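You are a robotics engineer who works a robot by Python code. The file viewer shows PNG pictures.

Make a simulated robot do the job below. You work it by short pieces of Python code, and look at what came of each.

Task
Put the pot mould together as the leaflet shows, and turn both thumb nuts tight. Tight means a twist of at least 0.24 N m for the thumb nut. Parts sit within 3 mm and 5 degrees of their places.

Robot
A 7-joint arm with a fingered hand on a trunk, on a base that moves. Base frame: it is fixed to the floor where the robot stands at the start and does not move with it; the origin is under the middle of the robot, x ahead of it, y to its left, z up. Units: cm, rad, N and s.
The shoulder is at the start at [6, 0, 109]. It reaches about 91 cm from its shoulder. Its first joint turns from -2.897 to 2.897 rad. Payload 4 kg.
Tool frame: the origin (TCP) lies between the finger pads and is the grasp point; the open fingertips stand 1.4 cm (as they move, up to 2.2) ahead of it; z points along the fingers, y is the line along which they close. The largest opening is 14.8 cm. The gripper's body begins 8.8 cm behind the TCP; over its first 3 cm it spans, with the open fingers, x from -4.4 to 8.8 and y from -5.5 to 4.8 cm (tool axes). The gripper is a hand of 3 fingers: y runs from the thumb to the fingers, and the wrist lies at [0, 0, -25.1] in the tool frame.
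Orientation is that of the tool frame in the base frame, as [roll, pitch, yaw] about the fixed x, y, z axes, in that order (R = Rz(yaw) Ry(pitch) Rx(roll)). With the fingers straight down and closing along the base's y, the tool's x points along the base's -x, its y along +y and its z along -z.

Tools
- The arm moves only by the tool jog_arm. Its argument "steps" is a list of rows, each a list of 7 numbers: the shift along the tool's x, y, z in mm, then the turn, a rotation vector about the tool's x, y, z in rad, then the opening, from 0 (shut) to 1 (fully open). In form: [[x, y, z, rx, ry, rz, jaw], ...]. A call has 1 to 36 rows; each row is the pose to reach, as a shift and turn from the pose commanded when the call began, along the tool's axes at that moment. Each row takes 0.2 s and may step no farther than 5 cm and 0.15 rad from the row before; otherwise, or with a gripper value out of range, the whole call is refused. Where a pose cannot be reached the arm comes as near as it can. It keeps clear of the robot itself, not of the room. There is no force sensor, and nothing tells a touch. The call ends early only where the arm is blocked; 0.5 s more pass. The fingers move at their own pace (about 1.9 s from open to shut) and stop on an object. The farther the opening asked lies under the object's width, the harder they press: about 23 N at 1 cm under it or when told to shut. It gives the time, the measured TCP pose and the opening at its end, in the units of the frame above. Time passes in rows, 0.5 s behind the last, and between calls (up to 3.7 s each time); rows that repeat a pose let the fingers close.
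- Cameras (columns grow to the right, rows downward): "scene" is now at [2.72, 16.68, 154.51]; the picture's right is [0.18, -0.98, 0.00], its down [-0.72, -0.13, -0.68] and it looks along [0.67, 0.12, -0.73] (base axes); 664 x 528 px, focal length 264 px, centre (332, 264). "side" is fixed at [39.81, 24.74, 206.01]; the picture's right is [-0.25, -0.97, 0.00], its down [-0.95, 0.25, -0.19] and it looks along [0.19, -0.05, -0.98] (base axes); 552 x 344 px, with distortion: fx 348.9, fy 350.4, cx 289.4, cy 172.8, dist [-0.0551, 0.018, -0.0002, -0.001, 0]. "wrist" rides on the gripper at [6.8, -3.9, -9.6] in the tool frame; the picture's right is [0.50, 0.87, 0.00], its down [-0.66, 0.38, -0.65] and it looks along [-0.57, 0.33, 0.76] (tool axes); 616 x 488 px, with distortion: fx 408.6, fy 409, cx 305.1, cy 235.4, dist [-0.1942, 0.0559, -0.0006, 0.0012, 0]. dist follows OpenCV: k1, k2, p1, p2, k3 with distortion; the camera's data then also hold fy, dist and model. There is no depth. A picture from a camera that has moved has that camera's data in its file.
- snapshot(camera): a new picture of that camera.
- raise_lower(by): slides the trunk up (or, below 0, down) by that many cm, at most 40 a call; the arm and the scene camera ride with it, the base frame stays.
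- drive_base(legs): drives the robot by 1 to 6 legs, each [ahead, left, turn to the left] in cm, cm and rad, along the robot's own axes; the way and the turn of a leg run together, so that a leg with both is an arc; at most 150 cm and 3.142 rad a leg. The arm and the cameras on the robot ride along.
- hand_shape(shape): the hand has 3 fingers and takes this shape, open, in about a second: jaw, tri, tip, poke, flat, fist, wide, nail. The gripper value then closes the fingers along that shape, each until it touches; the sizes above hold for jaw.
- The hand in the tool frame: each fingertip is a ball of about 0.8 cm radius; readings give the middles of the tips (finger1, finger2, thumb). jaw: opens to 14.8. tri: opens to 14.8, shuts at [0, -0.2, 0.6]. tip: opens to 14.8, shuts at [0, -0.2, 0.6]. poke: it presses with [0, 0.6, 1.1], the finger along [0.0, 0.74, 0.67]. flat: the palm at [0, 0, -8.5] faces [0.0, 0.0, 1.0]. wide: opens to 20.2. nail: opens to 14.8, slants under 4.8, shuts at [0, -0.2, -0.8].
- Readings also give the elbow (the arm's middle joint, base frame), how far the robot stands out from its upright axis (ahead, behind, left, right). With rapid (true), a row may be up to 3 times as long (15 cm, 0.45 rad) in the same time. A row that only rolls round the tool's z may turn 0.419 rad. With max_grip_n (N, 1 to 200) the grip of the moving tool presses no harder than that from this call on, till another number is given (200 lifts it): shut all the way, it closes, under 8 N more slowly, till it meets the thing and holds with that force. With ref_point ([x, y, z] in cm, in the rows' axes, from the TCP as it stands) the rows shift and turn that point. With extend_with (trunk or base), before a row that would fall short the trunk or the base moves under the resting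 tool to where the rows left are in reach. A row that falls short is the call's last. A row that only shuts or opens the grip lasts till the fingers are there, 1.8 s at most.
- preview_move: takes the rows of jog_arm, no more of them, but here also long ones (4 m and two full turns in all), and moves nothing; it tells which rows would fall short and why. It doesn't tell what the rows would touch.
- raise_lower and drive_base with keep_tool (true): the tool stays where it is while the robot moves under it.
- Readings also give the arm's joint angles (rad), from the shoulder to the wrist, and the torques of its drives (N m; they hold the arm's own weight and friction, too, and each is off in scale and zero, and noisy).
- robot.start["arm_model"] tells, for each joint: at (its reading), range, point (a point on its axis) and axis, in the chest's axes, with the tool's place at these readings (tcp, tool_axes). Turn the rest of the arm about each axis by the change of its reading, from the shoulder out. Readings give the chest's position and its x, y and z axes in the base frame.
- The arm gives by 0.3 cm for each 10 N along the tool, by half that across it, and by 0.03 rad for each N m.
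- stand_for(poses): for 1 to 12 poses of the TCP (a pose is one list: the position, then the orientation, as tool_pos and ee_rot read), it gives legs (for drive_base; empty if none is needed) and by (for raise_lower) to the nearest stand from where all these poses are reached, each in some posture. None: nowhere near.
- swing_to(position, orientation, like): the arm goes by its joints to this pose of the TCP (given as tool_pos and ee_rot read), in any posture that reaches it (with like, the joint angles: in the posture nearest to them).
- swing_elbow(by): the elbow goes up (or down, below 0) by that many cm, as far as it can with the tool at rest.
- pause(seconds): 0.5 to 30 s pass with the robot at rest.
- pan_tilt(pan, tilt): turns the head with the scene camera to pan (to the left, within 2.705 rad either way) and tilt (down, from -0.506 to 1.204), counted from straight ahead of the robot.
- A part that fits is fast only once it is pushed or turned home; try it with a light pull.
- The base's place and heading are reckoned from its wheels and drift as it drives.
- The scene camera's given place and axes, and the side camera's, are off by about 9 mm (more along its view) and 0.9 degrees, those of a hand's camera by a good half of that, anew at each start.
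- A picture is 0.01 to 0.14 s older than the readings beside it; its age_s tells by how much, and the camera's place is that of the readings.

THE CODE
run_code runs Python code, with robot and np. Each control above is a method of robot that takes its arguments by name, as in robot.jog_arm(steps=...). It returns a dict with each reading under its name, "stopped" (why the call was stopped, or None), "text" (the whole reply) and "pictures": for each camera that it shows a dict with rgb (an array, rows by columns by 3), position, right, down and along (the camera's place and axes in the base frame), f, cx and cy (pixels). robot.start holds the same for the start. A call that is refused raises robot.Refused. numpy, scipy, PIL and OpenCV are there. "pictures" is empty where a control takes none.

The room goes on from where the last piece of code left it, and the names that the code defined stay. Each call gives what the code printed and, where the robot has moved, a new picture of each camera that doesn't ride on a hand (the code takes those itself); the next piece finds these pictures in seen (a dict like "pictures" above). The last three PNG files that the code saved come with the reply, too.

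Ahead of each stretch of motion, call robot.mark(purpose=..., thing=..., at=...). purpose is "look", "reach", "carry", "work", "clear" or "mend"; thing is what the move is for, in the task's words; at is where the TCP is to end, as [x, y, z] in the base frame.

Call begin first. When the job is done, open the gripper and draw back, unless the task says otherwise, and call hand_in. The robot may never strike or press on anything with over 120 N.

Request:
begin()

```text
The code runs in /workdir/runs/start0.
time_s: 0.0
tool_pos: [37.96, 10.92, 119.38]
ee_rot: [-3.14, 0.0, 3.141]
grip_width: 14.81
shape: jaw
fingertips: [[7.03, 4.06, 0.58], [-7.14, 4.06, 0.58], [0.04, -8.27, 0.69]]
joint angles: [-0.445, -0.068, -0.108, 1.703, -0.007, 1.506, -1.234]
joint torques: [-0.32, -4.56, 0.21, -9.09, -0.14, -0.07, -0.08]
elbow: [7.24, 0.25, 142.61]
trunk travel left (down, up): [-52.5, 6.5]
robot x, y, heading: [0.13, -0.02, -0.004]
stands out: [46.3, 28.5, 33.8, 26.1]
chest position: [0.01, 0.06, 108.96]
chest axes: [[1.0, 0.0, 0.0], [0.0, 1.0, -0.0001], [0.0, 0.0001, 1.0]]
head pan, tilt: [0.178, 0.817]
at 0 s; pictures: scene, side
```

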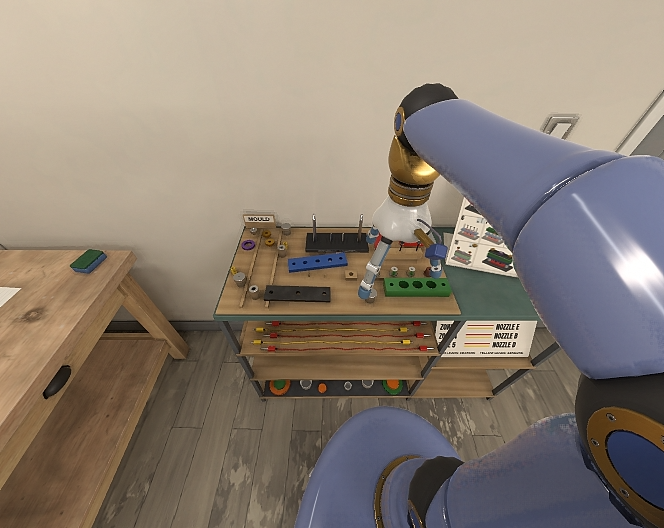

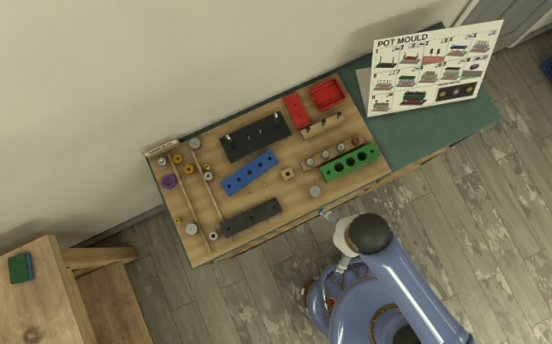

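```python
from PIL import Image
import cv2, os
print(os.getcwd())
print(robot.start.keys())
print(robot.start['arm_model'])
for k,v in robot.start['pictures'].items():
    print(k,{a:b for a,b in v.items() if a!='rgb'})
def crop(img,x0,y0,x1,y1,s,name):
    im=Image.fromarray(img[y0:y1,x0:x1]).resize((int((x1-x0)*s),int((y1-y0)*s)),Image.LANCZOS); im.save(name)
P=robot.start['pictures']
crop(P['side']['rgb'],350,10,520,130,7,'a.png')
crop(P['side']['rgb'],135,60,400,275,5,'b.png')
crop(P['scene']['rgb'],210,190,530,330,4,'c.png')
```

```text
/workdir/runs/start0
dict_keys(['stopped', 'text', 'time_s', 'tool_pos', 'ee_rot', 'grip_width', 'shape', 'fingertips', 'joint angles', 'joint torques', 'elbow', 'trunk travel left (down, up)', 'robot x, y, heading', 'stands out', 'chest position', 'chest axes', 'head pan, tilt', 'pictures', 'arm_model'])
{'at': [-0.44506, -0.06859, -0.10786, 1.70344, -0.0075, 1.50622, -1.23308], 'range': [[-2.86234, 2.86234], [-1.46608, 2.05949], [-2.56563, 2.56563], [0.03491, 2.56563], [-2.86234, 2.86234], [-2.00713, 2.00713], [-3.00197, 3.00197]], 'point': [[6.0, -0.01, -16.17], [6.0, -0.01, 0.02], [5.37, -0.31, 10.09], [7.36, 0.2, 33.85], [17.33, 3.67, 36.83], [38.04, 10.95, 35.41], [38.04, 10.95, 28.41]], 'axis': [[0.0, 0.0001, -1.0], [-0.4305, 0.9026, 0.0001], [-0.0618, -0.0296, 0.9977], [-0.331, 0.9436, 0.0075], [0.9415, 0.3308, -0.0644], [-0.3314, 0.9435, 0.0], [0.0001, 0.0001, -1.0]], 'slides': [False, False, False, False, False, False, False], 'tcp': [38.04, 10.95, 10.34], 'tool_axes': [[-1.0, -0.0001, -0.0001], [-0.0001, 1.0, 0.0001], [0.0001, 0.0001, -1.0]]}
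scene {'position': array([  2.72,  16.68, 154.51]), 'right': array([ 1.771e-01, -9.842e-01,  1.000e-04]), 'down': array([-0.7175, -0.1292, -0.6845]), 'along': array([ 0.6737,  0.1212, -0.729 ]), 'f': 263.6, 'cx': 332.0, 'cy': 264.0, 'age_s': 0.121}
wrist {'position': array([ 31.23,   7.2 , 128.89]), 'right': array([-0.4994,  0.8664, -0.    ]), 'down': array([0.6555, 0.3779, 0.6539]), 'along': array([ 0.5666,  0.3265, -0.7565]), 'f': 408.6, 'cx': 305.1, 'cy': 235.4, 'fy': 409.0, 'dist': array([-0.1942,  0.0559, -0.0006,  0.0012,  0.    ]), 'model': 'radial', 'age_s': 0.112}
side {'position': array([ 39.81,  24.74, 206.01]), 'right': array([-0.2503, -0.9682,  0.    ]), 'down': array([-0.9498,  0.2456, -0.1936]), 'along': array([ 0.1874, -0.0485, -0.9811]), 'f': 348.9, 'cx': 289.4, 'cy': 172.8, 'fy': 350.4, 'dist': array([-0.0551,  0.018 , -0.0002, -0.001 ,  0.    ]), 'model': 'radial', 'age_s': 0.127}
at 0 s; pictures: a.png, b.png, c.png
```

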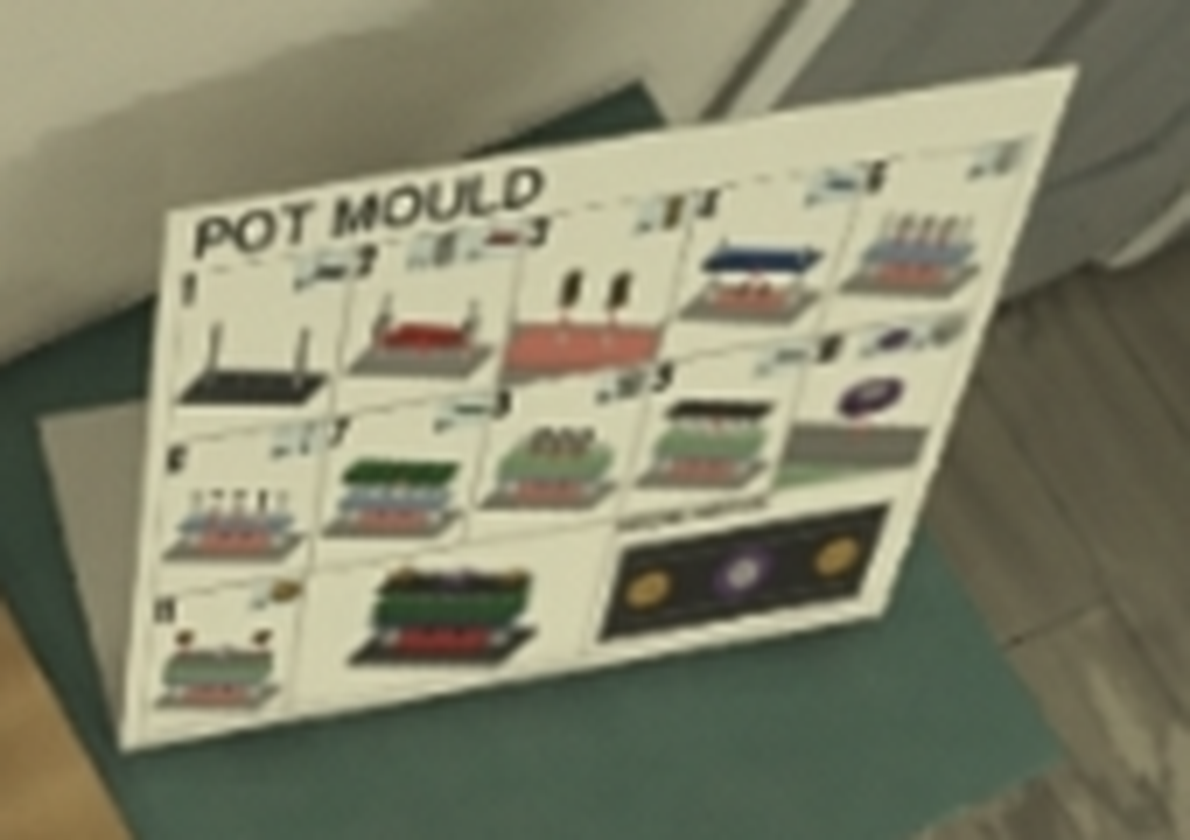

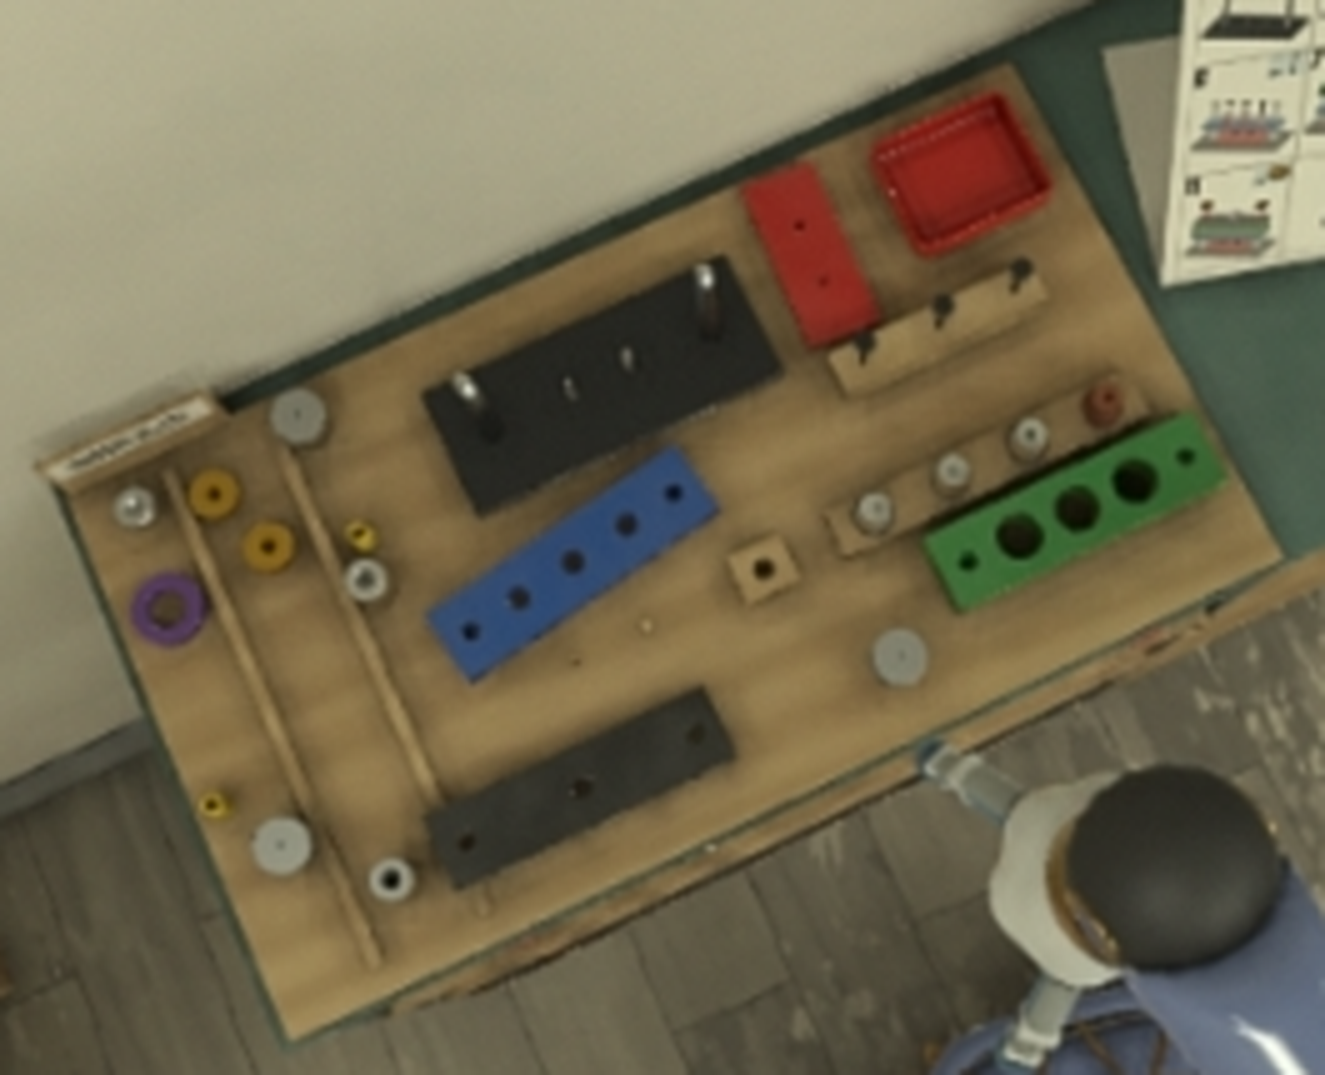

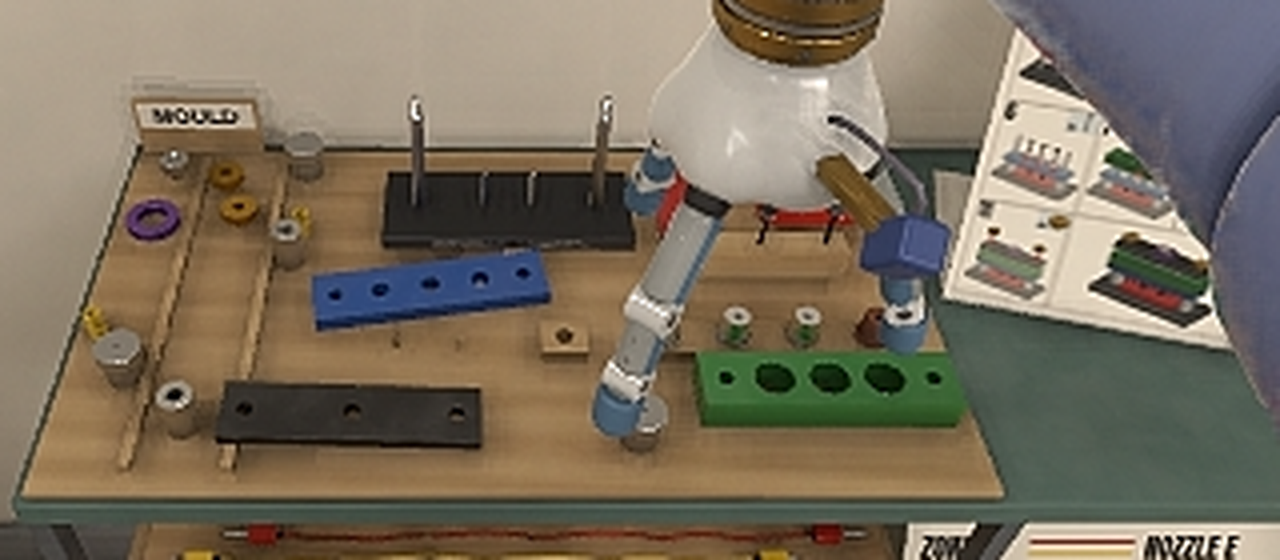

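```python
Image.fromarray(P['wrist']['rgb']).resize((1232,976),Image.LANCZOS).save('a.png')
r=robot.snapshot(camera='side')
print(r.keys(), r['text'])
ims=[robot.snapshot(camera='side')['pictures']['side']['rgb'].astype(float) for i in range(8)]
print([np.abs(i-ims[0]).mean() for i in ims])
side0=np.mean(ims,0).astype(np.uint8)
crop(side0,350,10,520,130,7,'b.png')
```

```text
dict_keys(['stopped', 'text', 'taken', 'pictures']) taken
[np.float64(0.0), np.float64(0.7989060217953039), np.float64(0.8012898831591956), np.float64(0.7989253314234356), np.float64(0.7999750730255027), np.float64(0.7997521345916189), np.float64(0.7999101224581507), np.float64(0.8007193714189417)]
at 0 s; pictures: a.png, b.png
```

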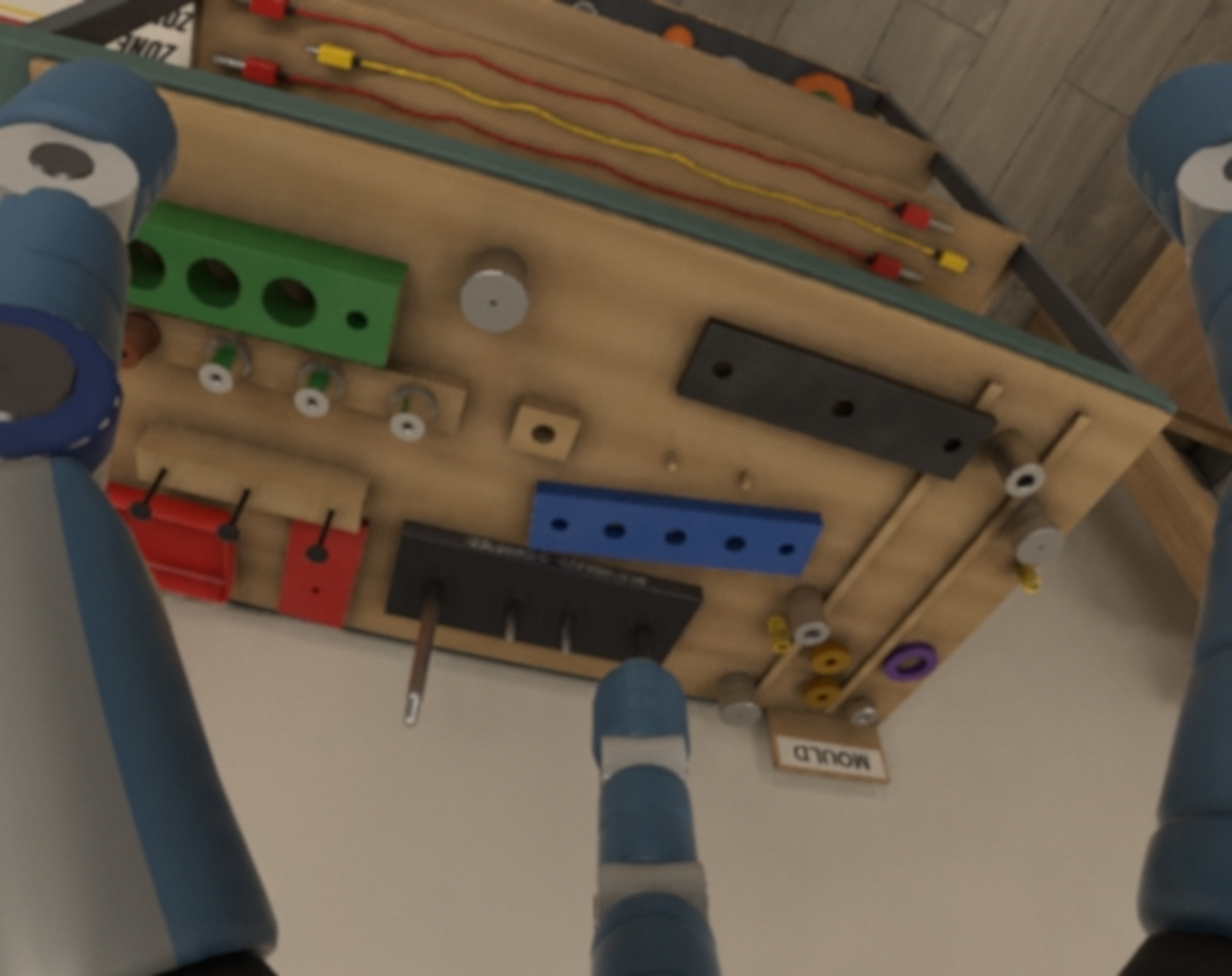

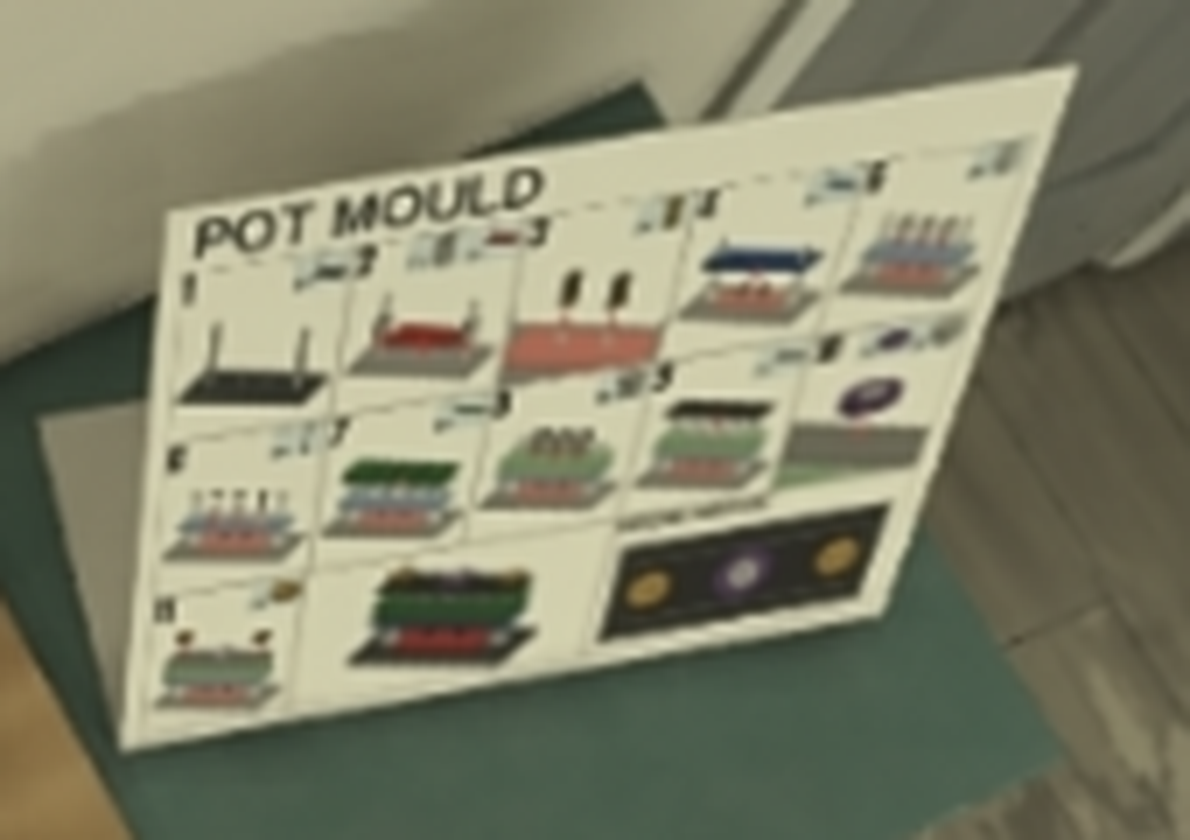

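```python
from scipy.spatial.transform import Rotation as Rot
from scipy.optimize import least_squares
np.set_printoptions(precision=3,suppress=True,linewidth=150)
def camK(c):
    K=np.array([[c['f'],0,c['cx']],[0,c.get('fy',c['f']),c['cy']],[0,0,1.]])
    d=np.array(c.get('dist',np.zeros(5)),float)
    R=np.stack([c['right'],c['down'],c['along']],1).astype(float)
    U,_,Vt=np.linalg.svd(R); R=U@Vt
    return K,d,R,np.array(c['position'],float)
def ray(c,uv):
    K,d,R,p=camK(c)
    n=cv2.undistortPointsIter(np.array(uv,float).reshape(-1,1,2),K,d,None,None,(3,50,1e-9)).reshape(-1,2)
    v=np.c_[n,np.ones(len(n))]@R.T
    v/=np.linalg.norm(v,axis=1)[:,None]
    return p,(v[0] if np.ndim(uv)==1 else v)
def proj(c,X):
    K,d,R,p=camK(c)
    Xc=(np.array(X,float).reshape(-1,3)-p)@R
    uv,_=cv2.projectPoints(Xc,np.zeros(3),np.zeros(3),K,d)
    uv=uv.reshape(-1,2)
    return uv[0] if np.ndim(X)==1 else uv
def onz(c,uv,z):
    p,v=ray(c,uv)
    if v.ndim==1: return p+v*(z-p[2])/v[2]
    return p+v*((z-p[2])/v[:,2])[:,None]
def tri(obs):
    A=np.zeros((3,3));b=np.zeros(3)
    for c,uv in obs:
        p,v=ray(c,uv);M=np.eye(3)-np.outer(v,v);A+=M;b+=M@p
    X=np.linalg.solve(A,b)
    return X,[np.round(proj(c,X)-np.array(uv),1) for c,uv in obs]
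def cr(x0,y0,s,u,v): return [x0+(u+.5)/s-.5,y0+(v+.5)/s-.5]
S,C,W=P['side'],P['scene'],P['wrist']
sb=lambda u,v:cr(135,60,5,u,v); sc=lambda u,v:cr(210,190,4,u,v); sw=lambda u,v:cr(0,0,2,u,v)
pts={'mat FL':(sb(293,1040),sc(22,497),sw(1172,408)),'mat FR':(sb(1283,555),sc(1003,495),sw(30,62)),
'top h L':(sb(466,843),sc(244,408),sw(953,444)),'top h M':(sb(581,788),sc(352,410),sw(843,408)),'top h R':(sb(696,734),sc(457,413),sw(722,369)),
'blue L':(sb(471,631),sc(335,294),sw(786,549)),'blue R':(sb(674,492),sc(523,273),sw(559,524)),
'green L':(sb(968,561),sc(726,378),sw(357,319)),'postR':(sb(705,272),sc(606,100),sw(412,718)),'purple':(sb(168,608),sc(153,217),sw(910,662)),
'plug':(sb(900,657),sc(645,410),sw(494,301))}
for k,(a,b,c) in pts.items():
    print(k,*tri([(S,a),(C,b),(W,c)]), tri([(S,a),(C,b)])[0], tri([(S,a),(W,c)])[0])
sa=lambda u,v:cr(350,10,7,u,v)
print(tri([(S,sa(123,750)),(C,sc(943,298))]))
```

```text
mat FL [39.127 58.604 85.517] [array([-0.8,  1.6]), array([2. , 1.9]), array([-1.4,  5.6])] [39.306 58.398 86.523] [39.025 58.515 84.859]
mat FR [ 54.777 -16.301  83.752] [array([-1.7,  0.4]), array([ 4.5, -0.4]), array([6.8, 1.1])] [ 54.993 -16.239  82.955] [ 54.698 -16.755  84.348]
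top h L [49.076 44.162 87.478] [array([-1.2,  1. ]), array([1.8, 1. ]), array([-0.5,  3.1])] [49.06  44.081 88.153] [49.035 43.87  87.259]
top h M [50.83  35.863 86.953] [array([-1.2,  0.9]), array([1.8, 0.9]), array([-0.2,  2.7])] [50.791 35.843 87.549] [50.784 35.545 86.815]
top h R [52.522 27.544 86.42 ] [array([-1.6,  0.9]), array([2.3, 0.7]), array([0.3, 2.1])] [52.456 27.58  86.913] [52.445 27.116 86.521]
blue L [63.244 40.854 86.68 ] [array([-1.4,  0.9]), array([1.6, 0.5]), array([-0.4,  1.6])] [63.182 40.798 87.087] [63.194 40.511 86.684]
blue R [69.496 24.932 86.212] [array([-1.6,  0.7]), array([ 1.8, -0. ]), array([0.3, 0.1])] [69.457 24.95  86.28 ] [69.364 24.543 86.55 ]
green L [59.462  6.392 87.352] [array([-1.8,  0.4]), array([2.7, 0.1]), array([2. , 0.4])] [59.39   6.524 87.439] [59.328  5.992 87.752]
postR [80.108 19.532 98.598] [array([-1.7,  0.8]), array([ 1.7, -0.4]), array([-0.1, -0.8])] [80.232 19.507 98.353] [79.984 19.221 98.914]
purple [70.25  61.123 86.01 ] [array([-1. ,  0.9]), array([1., 1.]), array([-1. ,  2.4])] [70.145 60.884 86.708] [70.269 61.038 85.63 ]
plug [53.974 12.829 88.498] [array([-1.7,  0.6]), array([2.4, 0.5]), array([0.6, 1.5])] [53.93  12.914 88.768] [53.886 12.45  88.669]
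(array([ 76.748, -13.991,  82.604]), [array([-2.2,  0.5]), array([2.4, 0.1])])
at 0 s; pictures: none, as the robot has not moved
```

```python
import time,datetime
AM=robot.start['arm_model']
q0=np.array(AM['at']);PT=np.array(AM['point']);AX=np.array(AM['axis']);AX/=np.linalg.norm(AX,axis=1)[:,None];RNG=np.array(AM['range'])
def fk(q,full=False):
    R=np.eye(3);t=np.zeros(3);js=[]
    for i in range(7):
        js.append((R@PT[i]+t,R@AX[i]))
        Ri=Rot.from_rotvec(AX[i]*(q[i]-q0[i])).as_matrix()
        t=t+R@(PT[i]-Ri@PT[i]);R=R@Ri
    p=R@np.array(AM['tcp'])+t;Rt=R@np.array(AM['tool_axes']).T
    return (p,Rt,js) if full else (p,Rt)
print(fk(q0))
print(fk(np.zeros(7),True))
# leaflet
zt=83.3
BL=onz(S,sa(123,750),zt);BR=onz(S,sa(885,615),zt)
e=(BR-BL)/np.linalg.norm(BR-BL)
def f(x):
    n=np.cross([0,0,1],e); up=np.cos(x[0])*np.array([0,0,1.])+np.sin(x[0])*n
    return np.r_[proj(S,BL+up*x[1])-sa(168,212),proj(S,BR+up*x[1])-sa(1078,65)]
r=least_squares(f,[0.4,30]);print(BL,BR,np.linalg.norm(BR-BL),r.x,r.fun)
n=np.cross([0,0,1],e); up=np.cos(r.x[0])*np.array([0,0,1.])+np.sin(r.x[0])*n
LF=dict(BL=BL,BR=BR,TL=BL+up*r.x[1],TR=BR+up*r.x[1],up=up,e=e);print(LF)
print(proj(C,LF['TL']),proj(C,BL),proj(C,BR))
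crop(C['rgb'],200,300,560,480,3,'a.png')
print([m for m in dir(robot) if not m.startswith('_')])
```

```text
(array([38.04, 10.95, 10.34]), array([[-1., -0.,  0.],
       [-0.,  1.,  0.],
       [-0.,  0., -1.]]))
(array([ 6.011, -0.018, 91.091]), array([[ 0., -1.,  0.],
       [ 1.,  0., -0.],
       [ 0.,  0.,  1.]]), [(array([  6.  ,  -0.01, -16.17]), array([ 0.,  0., -1.])), (array([ 6.001, -0.01 ,  0.02 ]), array([0., 1., 0.])), (array([ 5.995, -0.01 , 10.114]), array([ 0., -0.,  1.])), (array([ 9.657, -0.012, 33.68 ]), array([0., 1., 0.])), (array([ 6.003, -0.017, 44.023]), array([ 0., -0.,  1.])), (array([ 6.007, -0.016, 66.021]), array([0., 1., 0.])), (array([ 6.008, -0.017, 73.021]), array([ 0., -0.,  1.]))])
[ 76.505 -14.623  83.3  ] [ 73.666 -57.591  83.3  ] 43.06132038689206 [ 0.54  30.444] [-0.003 -0.176  0.015  0.179]
{'BL': array([ 76.505, -14.623,  83.3  ]), 'BR': array([ 73.666, -57.591,  83.3  ]), 'TL': array([ 92.136, -15.656, 109.404]), 'TR': array([ 89.297, -58.624, 109.404]), 'up': array([ 0.513, -0.034,  0.857]), 'e': array([-0.066, -0.998,  0.   ])}
[472.834 178.002] [450.211 263.591] [580.918 285.61 ]
['Refused', 'start']
at 0 s; pictures: a.png
```

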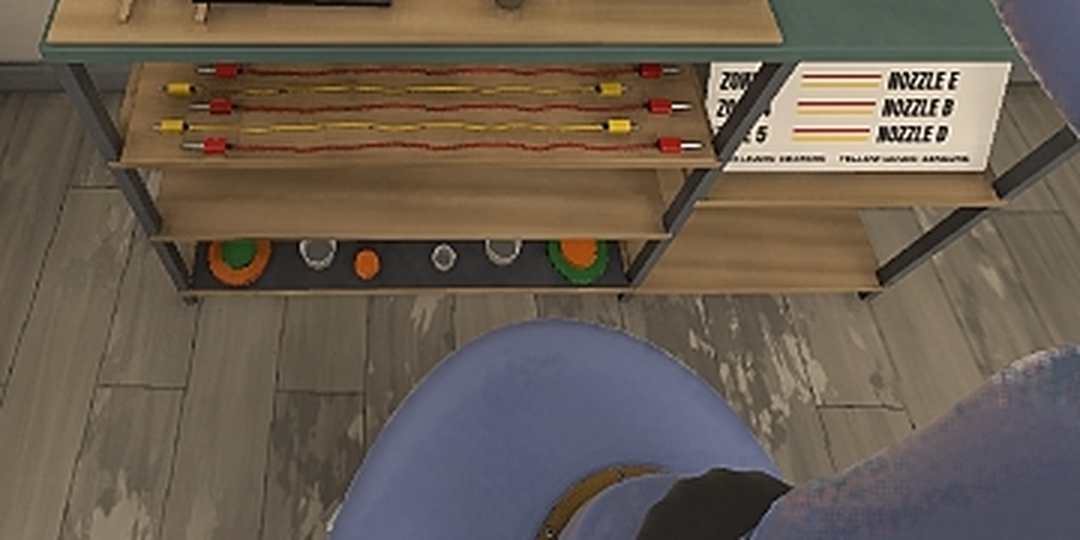

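```python
s2=lambda u,v:cr(200,300,3,u,v)
a=tri([(S,sb(293,1040)),(C,sc(22,497)),(W,sw(1172,408))])[0];b=tri([(S,sb(1283,555)),(C,sc(1003,495)),(W,sw(30,62))])[0]
th=np.arctan2(b[0]-a[0],a[1]-b[1]);print(th)
nb=np.array([np.cos(th),np.sin(th)]);lb=np.array([-np.sin(th),np.cos(th)])
B=lambda X:np.round([X[:2]@nb,X[:2]@lb,X[2]],1)
print('mat',B(a),B(b))
for k,uv,z in [('legL',(190,302),0),('legR',(625,300),0),('legRR',(868,298),0),('base front20',(550,320),20),('base front30',(550,320),30),('base front40',(550,320),40),('table edge',(400,47),83.5)]:
    print(k,B(onz(C,s2(*uv),z)),onz(C,s2(*uv),z))
print('shelf corner',[B(tri([(C,s2(*p)),(W,sw(*q))])[0]) for p,q in [((108,163),(1020,243)),((152,236),(935,152)),((195,290),(882,92))]])
parts={'sprue':((133,508),88),'nut1':((213,494),86),'nut2':((268,546),86),'ring':((168,608),85.5),'plugA':((299,415),88),'plugB':((282,845),88),'plugC':((900,657),88),
'sprA':((360,534),88),'sprB':((212,804),88),'spcA':((366,580),89),'spcB':((391,879),89),'blue':((572,561),86),'top':((581,788),86),'green':((1076,508),88),'red':((811,253),85),
'core1':((873,510),88),'core2':((952,470),88),'core3':((1029,435),88),'pin1':((866,342),91),'pin2':((944,306),91),'pin3':((1022,268),91),'postL':((462,382),98),'postR':((705,272),98)}
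PB={}
for k,(uv,z) in parts.items():
    X=onz(S,sb(*uv),z);PB[k]=X;print(k,X.round(1),B(X))
```

```text
0.20596338604412617
mat [50.3 49.4 85.5] [ 50.3 -27.2  83.8]
legL [51.  51.9  0. ] [39.277 61.188  0.   ]
legR [ 49.1 -26.7   0. ] [ 53.519 -16.053   0.   ]
legRR [ 48.2 -70.7   0. ] [ 61.651 -59.345   0.   ]
base front20 [41.  -8.9 20. ] [41.968 -0.338 20.   ]
base front30 [38.4 -7.1 30. ] [39.05   0.927 30.   ]
base front40 [35.8 -5.2 40. ] [36.132  2.192 40.   ]
table edge [50.7 14.2 83.5] [46.747 24.279 83.5  ]
shelf corner [array([51.9, 52.1, 53.7]), array([52.1, 52.3, 26.2]), array([50.2, 49. ,  7.1])]
sprue [77.5 61.2 88. ] [88.4 44.1 88. ]
nut1 [77.7 56.1 86. ] [87.6 39.  86. ]
nut2 [73.1 53.  86. ] [82.4 36.9 86. ]
ring [70.6 60.9 85.5] [81.6 45.2 85.5]
plugA [81.2 48.6 88. ] [89.4 31.  88. ]
plugB [52.2 55.7 88. ] [62.5 43.8 88. ]
plugC [54.1 12.2 88. ] [55.4  0.8 88. ]
sprA [71.7 46.1 88. ] [79.6 30.5 88. ]
sprB [56.1 59.7 88. ] [67.1 47.  88. ]
spcA [68.2 46.2 89. ] [76.2 31.3 89. ]
spcB [48.1 48.8 89. ] [57.1 37.9 89. ]
blue [66.6 32.4 86. ] [71.9 18.1 86. ]
top [51.1 35.5 86. ] [57.3 24.3 86. ]
green [61.1 -2.5 88. ] [ 59.3 -14.9  88. ]
red [84.8 10.3 85. ] [85.1 -7.3 85. ]
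core1 [64.5 11.3 88. ] [65.4 -2.2 88. ]
core2 [65.8  5.2 88. ] [65.5 -8.4 88. ]
core3 [66.9 -0.7 88. ] [ 65.3 -14.4  88. ]
pin1 [75.4  9.  91. ] [75.6 -6.6 91. ]
pin2 [76.5  3.1 91. ] [ 75.6 -12.7  91. ]
pin3 [77.9 -3.  91. ] [ 75.6 -18.8  91. ]
postL [77.2 35.9 98. ] [82.9 19.3 98. ]
postR [80.5 18.9 98. ] [82.6  2.  98. ]
at 0 s; pictures: none, as the robot has not moved
```

```python
im=side0.copy()
im=cv2.resize(im[170:344,230:500],None,fx=4.5,fy=4.5,interpolation=cv2.INTER_CUBIC)
for z,col in [(10,(255,0,0)),(30,(0,255,0)),(80,(255,255,0))]:
    for a_ in np.linspace(-2,2,60):
        uv=proj(S,[28*np.cos(a_),28*np.sin(a_),z]);cv2.circle(im,(int((uv[0]-230+.5)*4.5),int((uv[1]-170+.5)*4.5)),2,col,-1)
Image.fromarray(im).save('a.png')
im=cv2.resize(C['rgb'],None,fx=2,fy=2,interpolation=cv2.INTER_CUBIC)
for z,col in [(10,(255,0,0)),(30,(0,255,0)),(80,(255,255,0))]:
    for a_ in np.linspace(-2,2,60):
        uv=proj(C,[28*np.cos(a_),28*np.sin(a_),z]);cv2.circle(im,(int((uv[0]+.5)*2),int((uv[1]+.5)*2)),2,col,-1)
Image.fromarray(im).save('b.png')
down=[-np.pi,0,np.pi]
for ks in [['sprue','plugA','nut1','postL','postR'],['red','green','pin3','postL','postR','spcA','spcB','sprB']]:
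    print(robot.stand_for(poses=[[*PB[k].tolist(),*down] for k in ks]))
```

```text
{'stopped': None, 'text': 'legs: None\nby: None', 'legs': None, 'by': None, 'pictures': {}}
{'stopped': None, 'text': 'legs: None\nby: None', 'legs': None, 'by': None, 'pictures': {}}
at 0 s; pictures: scene, side, a.png, b.png
```

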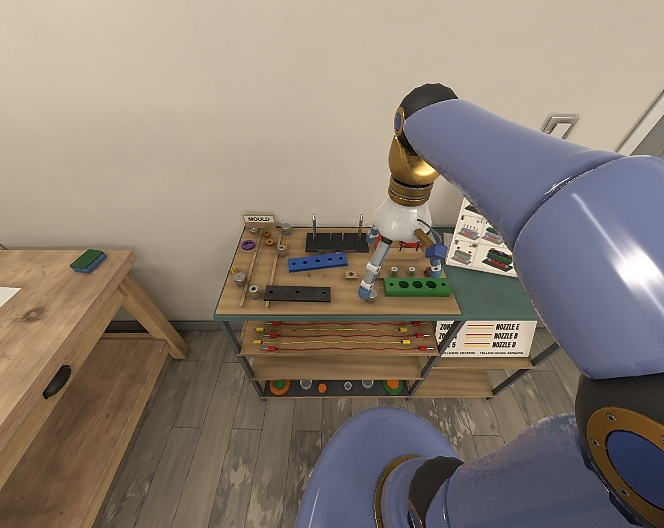

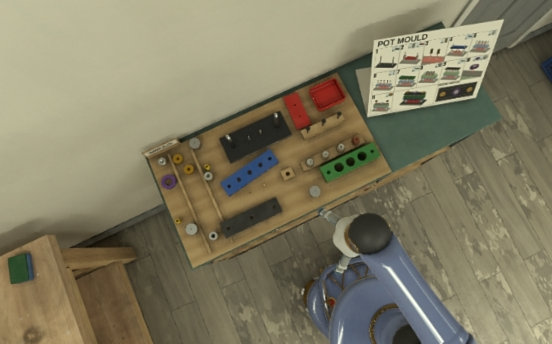

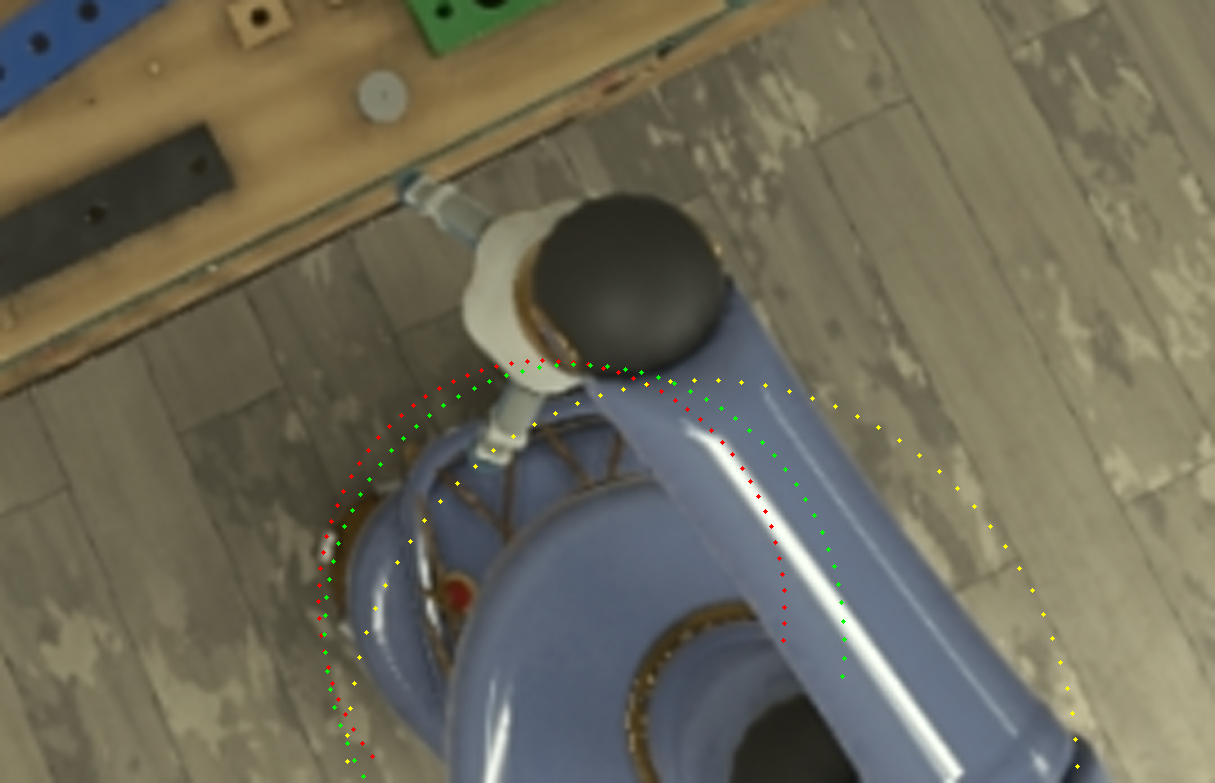

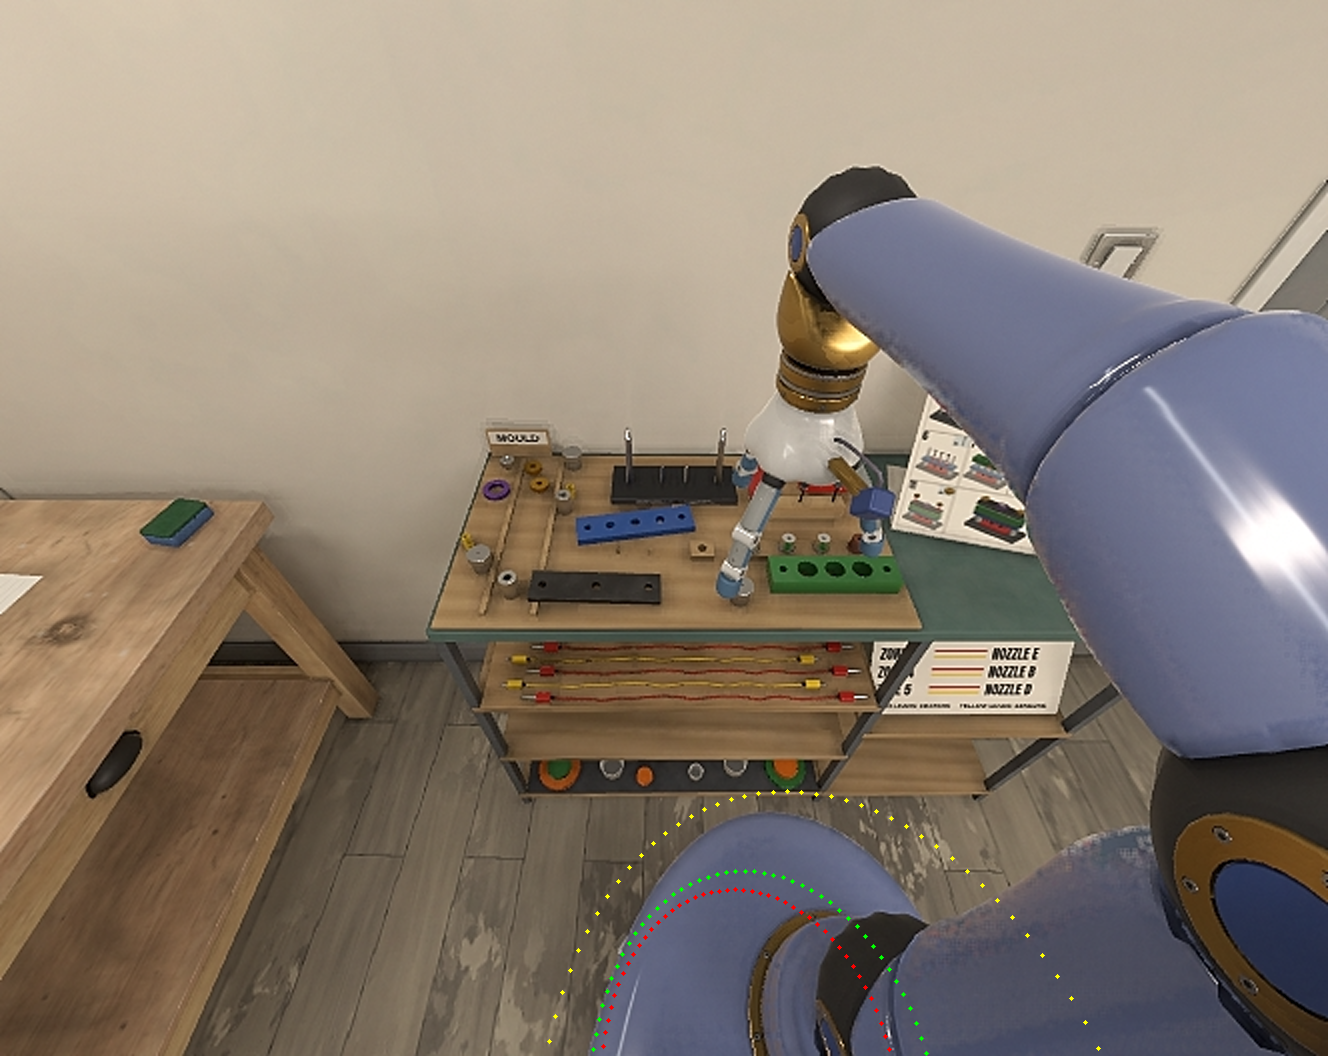

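```python
for ks in [['sprue'],['plugA'],['postL'],['postR'],['postL','postR'],['red'],['red','postR'],['spcA','spcB','postL','postR'],['plugC']]:
    r=robot.stand_for(poses=[[*PB[k].round(1).tolist(),*down] for k in ks]);print(ks,r['legs'],r['by'])
```

```text
['sprue'] [[15.0, 37.5, 0.0]] 0.0
['plugA'] [[15.0, 37.5, 0.0]] 0.0
['postL'] [[15.0, 30.0, 0.0]] 0.0
['postR'] [[22.5, 0.0, 0.0]] 0.0
['postL', 'postR'] [[22.5, 0.0, 0.0]] 0.0
['red'] [[22.5, 0.0, 0.0]] 0.0
['red', 'postR'] [[22.5, 0.0, 0.0]] 0.0
['spcA', 'spcB', 'postL', 'postR'] [[15.0, 22.5, 0.0]] 0.0
['plugC'] [] 0.0
at 0 s; pictures: scene, side
```

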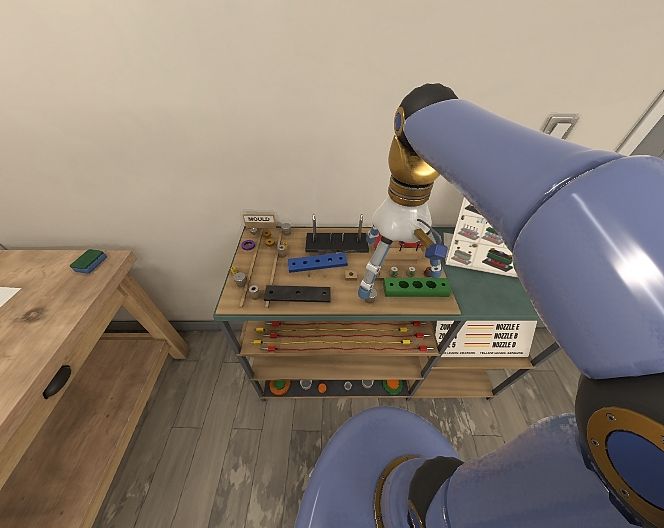

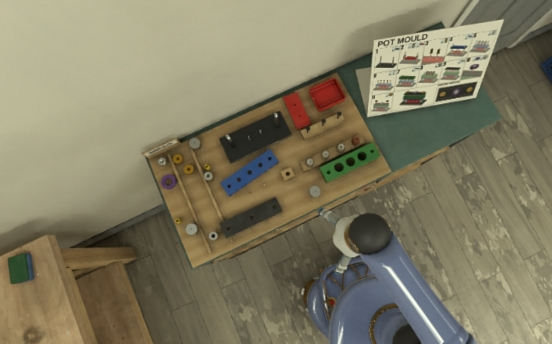

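```python
def T(p,R):
    M=np.eye(4);M[:3,:3]=R;M[:3,3]=p;return M
def Tm(r): return T(r['tool_pos'],Rot.from_euler('xyz',r['ee_rot']).as_matrix())
inv=np.linalg.inv
def rv(R): return Rot.from_matrix(R).as_rotvec()
def Rv(v): return Rot.from_rotvec(v).as_matrix()
def Rz(a): return Rv([0,0,a])
class G: pass
G.Tc=T([38.0,10.95,119.34],Rot.from_euler('xyz',[np.pi,0,np.pi]).as_matrix());G.jaw=1.0;G.last=robot.start;G.log=[];G.shots=[]
Tw0=Tm(robot.start);Kw,dw,Rw,pw=camK(W)
TCAM0=inv(Tw0)@T(pw,Rw);print(TCAM0)
def rows_for(poses,jaws,Tc=None):
    Tc=G.Tc if Tc is None else Tc
    out=[]
    for M,j in zip(poses,jaws):
        D=inv(Tc)@M
        out.append([*(D[:3,3]*10).tolist(),*rv(D[:3,:3]).tolist(),float(np.clip(j,0,1))])
    return out
def interp(A,Bm,s):
    return T(A[:3,3]*(1-s)+Bm[:3,3]*s,A[:3,:3]@Rv(rv(A[:3,:3].T@Bm[:3,:3])*s))
def plan(wps,v=3.5,w=0.13,blend=3.0,acc=1.2,vend=None,start=None):
    """waypoints -> rounded path, eased; returns poses (one a row) and the progress (in waypoint index) of each"""
    Ms=[G.Tc if start is None else start]+list(wps)
    dense=[Ms[0]];idx=[0.]
    for k in range(len(Ms)-1):
        A,Bm=Ms[k],Ms[k+1]
        L=max(np.linalg.norm(A[:3,3]-Bm[:3,3]),np.linalg.norm(rv(A[:3,:3].T@Bm[:3,:3]))*v/w,1e-6)
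        n=max(1,int(np.ceil(L/0.05)))
        for i in range(1,n+1): dense.append(interp(A,Bm,i/n));idx.append(k+i/n)
    Pd=np.array([M[:3,3] for M in dense]);N=len(Pd)
    if blend>0 and len(Ms)>2:
        h=int(blend/0.05);cs=np.vstack([np.zeros(3),np.cumsum(Pd,0)]);Q=Pd.copy()
        for i in range(N):
            k=min(h,i,N-1-i);Q[i]=(cs[i+k+1]-cs[i-k])/(2*k+1)
        Pd=Q
    ds=[max(np.linalg.norm(Pd[i+1]-Pd[i]),np.linalg.norm(rv(dense[i][:3,:3].T@dense[i+1][:3,:3]))*v/w) for i in range(N-1)]
    s=np.r_[0,np.cumsum(ds)];L=s[-1]
    n=1
    while True:
        st=np.array([min(v,acc*(i+1),(acc if vend is None else vend)*(n-i)) for i in range(n)])
        if st.sum()>=L: break
        n+=1
    ss=np.cumsum(st)*L/st.sum();poses=[];pr=[]
    for x in ss:
        fi=np.interp(x,s,np.arange(N));i=min(int(fi),N-2);fr=fi-i
        M=interp(dense[i],dense[i+1],fr);M[:3,3]=Pd[i]*(1-fr)+Pd[i+1]*fr;poses.append(M);pr.append(idx[i]*(1-fr)+idx[i+1]*fr)
    poses[-1]=Ms[-1].copy()
    return poses,np.array(pr)
def report(r,tag=''):
    M=Tm(r);e=M[:3,3]-G.Tc[:3,3];er=rv(M[:3,:3]@G.Tc[:3,:3].T)
    print(tag,'t',r['time_s'],'pos',r['tool_pos'],'err',e.round(2),er.round(3),'w',r['grip_width'],'stop',r['stopped'])
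def run(poses,jaws=None,quiet=False,**kw):
    if jaws is None: jaws=[G.jaw]*len(poses)
    r=None
    for i in range(0,len(poses),36):
        r=robot.jog_arm(steps=rows_for(poses[i:i+36],jaws[i:i+36]),**kw)
        G.Tc=poses[i:i+36][-1].copy();G.jaw=jaws[i:i+36][-1];G.last=r;G.log.append((G.Tc.copy(),{k:v for k,v in r.items() if k!='pictures'}))
        if r['stopped']:
            print('STOPPED',r['text']);report(r);raise RuntimeError('stopped')
    if not quiet: report(r)
    return r
def go(wps,jaw=None,jaw_from=0.,quiet=False,kw={},**pk):
    poses,pr=plan(wps,**pk)
    jaws=[G.jaw if (jaw is None or p<jaw_from) else jaw for p in pr]
    return run(poses,jaws,quiet=quiet,**kw)
def snap(n=4,cam='wrist',tag=''):
    cs=[robot.snapshot(camera=cam)['pictures'][cam] for i in range(n)]
    c=dict(cs[-1]);c['f32']=np.mean([x['rgb'].astype(np.float32) for x in cs],0);c['rgb']=c['f32'].round().astype(np.uint8)
    c['Tc']=G.Tc.copy();c['Tm']=Tm(G.last);c['r']={k:v for k,v in G.last.items() if k!='pictures'};c['tag']=tag;c['cam']=cam
    G.shots.append(c);c['id']=len(G.shots)-1;return c
def show(c,name='a.png',s=2,box=None,gam=1.0):
    x0,y0,x1,y1=box or (0,0,c['rgb'].shape[1],c['rgb'].shape[0])
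    im=(255*(c['rgb']/255.)**gam).astype(np.uint8)
    crop(im,x0,y0,x1,y1,s,name)
def camfrom(M,Tcam=None):
    X=M@(TCAM0 if Tcam is None else Tcam);c={k:W[k] for k in ('f','fy','cx','cy','dist')}
    c.update(position=X[:3,3],right=X[:3,0],down=X[:3,1],along=X[:3,2]);return c
w00=snap(6,tag='start');c00=snap(6,'scene');s00=snap(6,'side')
ctr=(LF['BL']+LF['TR'])/2;nrm=np.cross(LF['e'],LF['up']);print(ctr,nrm)
def leafpose(d,du=0,dv=0,t=0.14):
    al=-nrm*np.cos(t)+LF['up']*np.sin(t);ri=-LF['e'];dn=np.cross(al,ri)
    return T(ctr+nrm*d+LF['e']*du+LF['up']*dv,np.stack([ri,dn,al],1))@inv(TCAM0)
M1=leafpose(35,du=1.5,dv=-0.5);print(M1,Rot.from_matrix(M1[:3,:3]).as_euler('xyz'))
print(proj(camfrom(M1),np.array([LF[k] for k in ('BL','BR','TL','TR')])))
poses,_=plan([M1]);print(len(poses));print(robot.preview_move(steps=rows_for(poses,[1]*len(poses)))['text'])
```

```text
[[ 0.5   -0.655 -0.566  6.728]
 [ 0.866  0.377  0.328 -3.739]
 [-0.001 -0.655  0.756 -9.504]
 [ 0.     0.     0.     1.   ]]
[ 82.901 -36.624  96.352] [-0.856  0.057  0.515]
[[ -0.742   0.505   0.44   63.665]
 [  0.55    0.835  -0.03  -36.993]
 [ -0.383   0.219  -0.897 108.798]
 [  0.      0.      0.      1.   ]] [2.902 0.393 2.504]
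[[558.708  21.024]
 [ 82.833  18.701]
 [540.664 344.563]
 [ 98.138 345.906]]
18
every row is in reach
fingertips at the last pose, as now bent (base frame): [[60.8, -29.7, 106.4], [71.3, -37.5, 111.9], [59.8, -43.8, 106.4]]
at 0 s; pictures: scene, side
```

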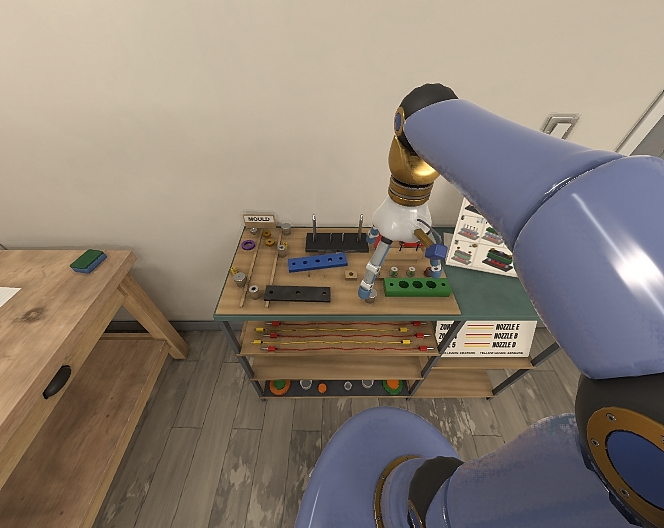

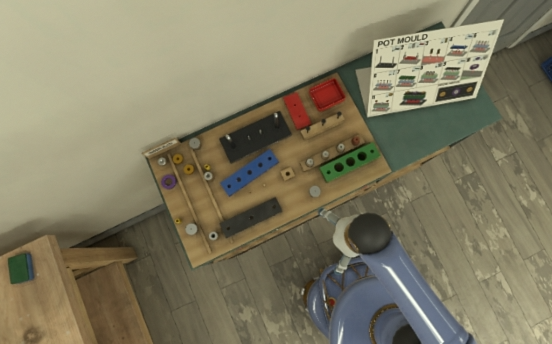

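```python
M1=leafpose(33,du=1.5,dv=-0.5)
robot.mark(purpose='look',thing='leaflet',at=M1[:3,3].round(1).tolist())
go([M1])
L1=snap(12,tag='leaflet')
im=np.rot90(L1['rgb'],2).copy()
crop(im,0,100,616,488,2.5,'a.png')
```

```text
t 4.2 pos [65.28, -37.33, 107.55] err [-0.1  -0.22 -0.22] [-0.     0.003  0.001] w 14.81 stop None
at 4 s; pictures: scene, side, a.png
```

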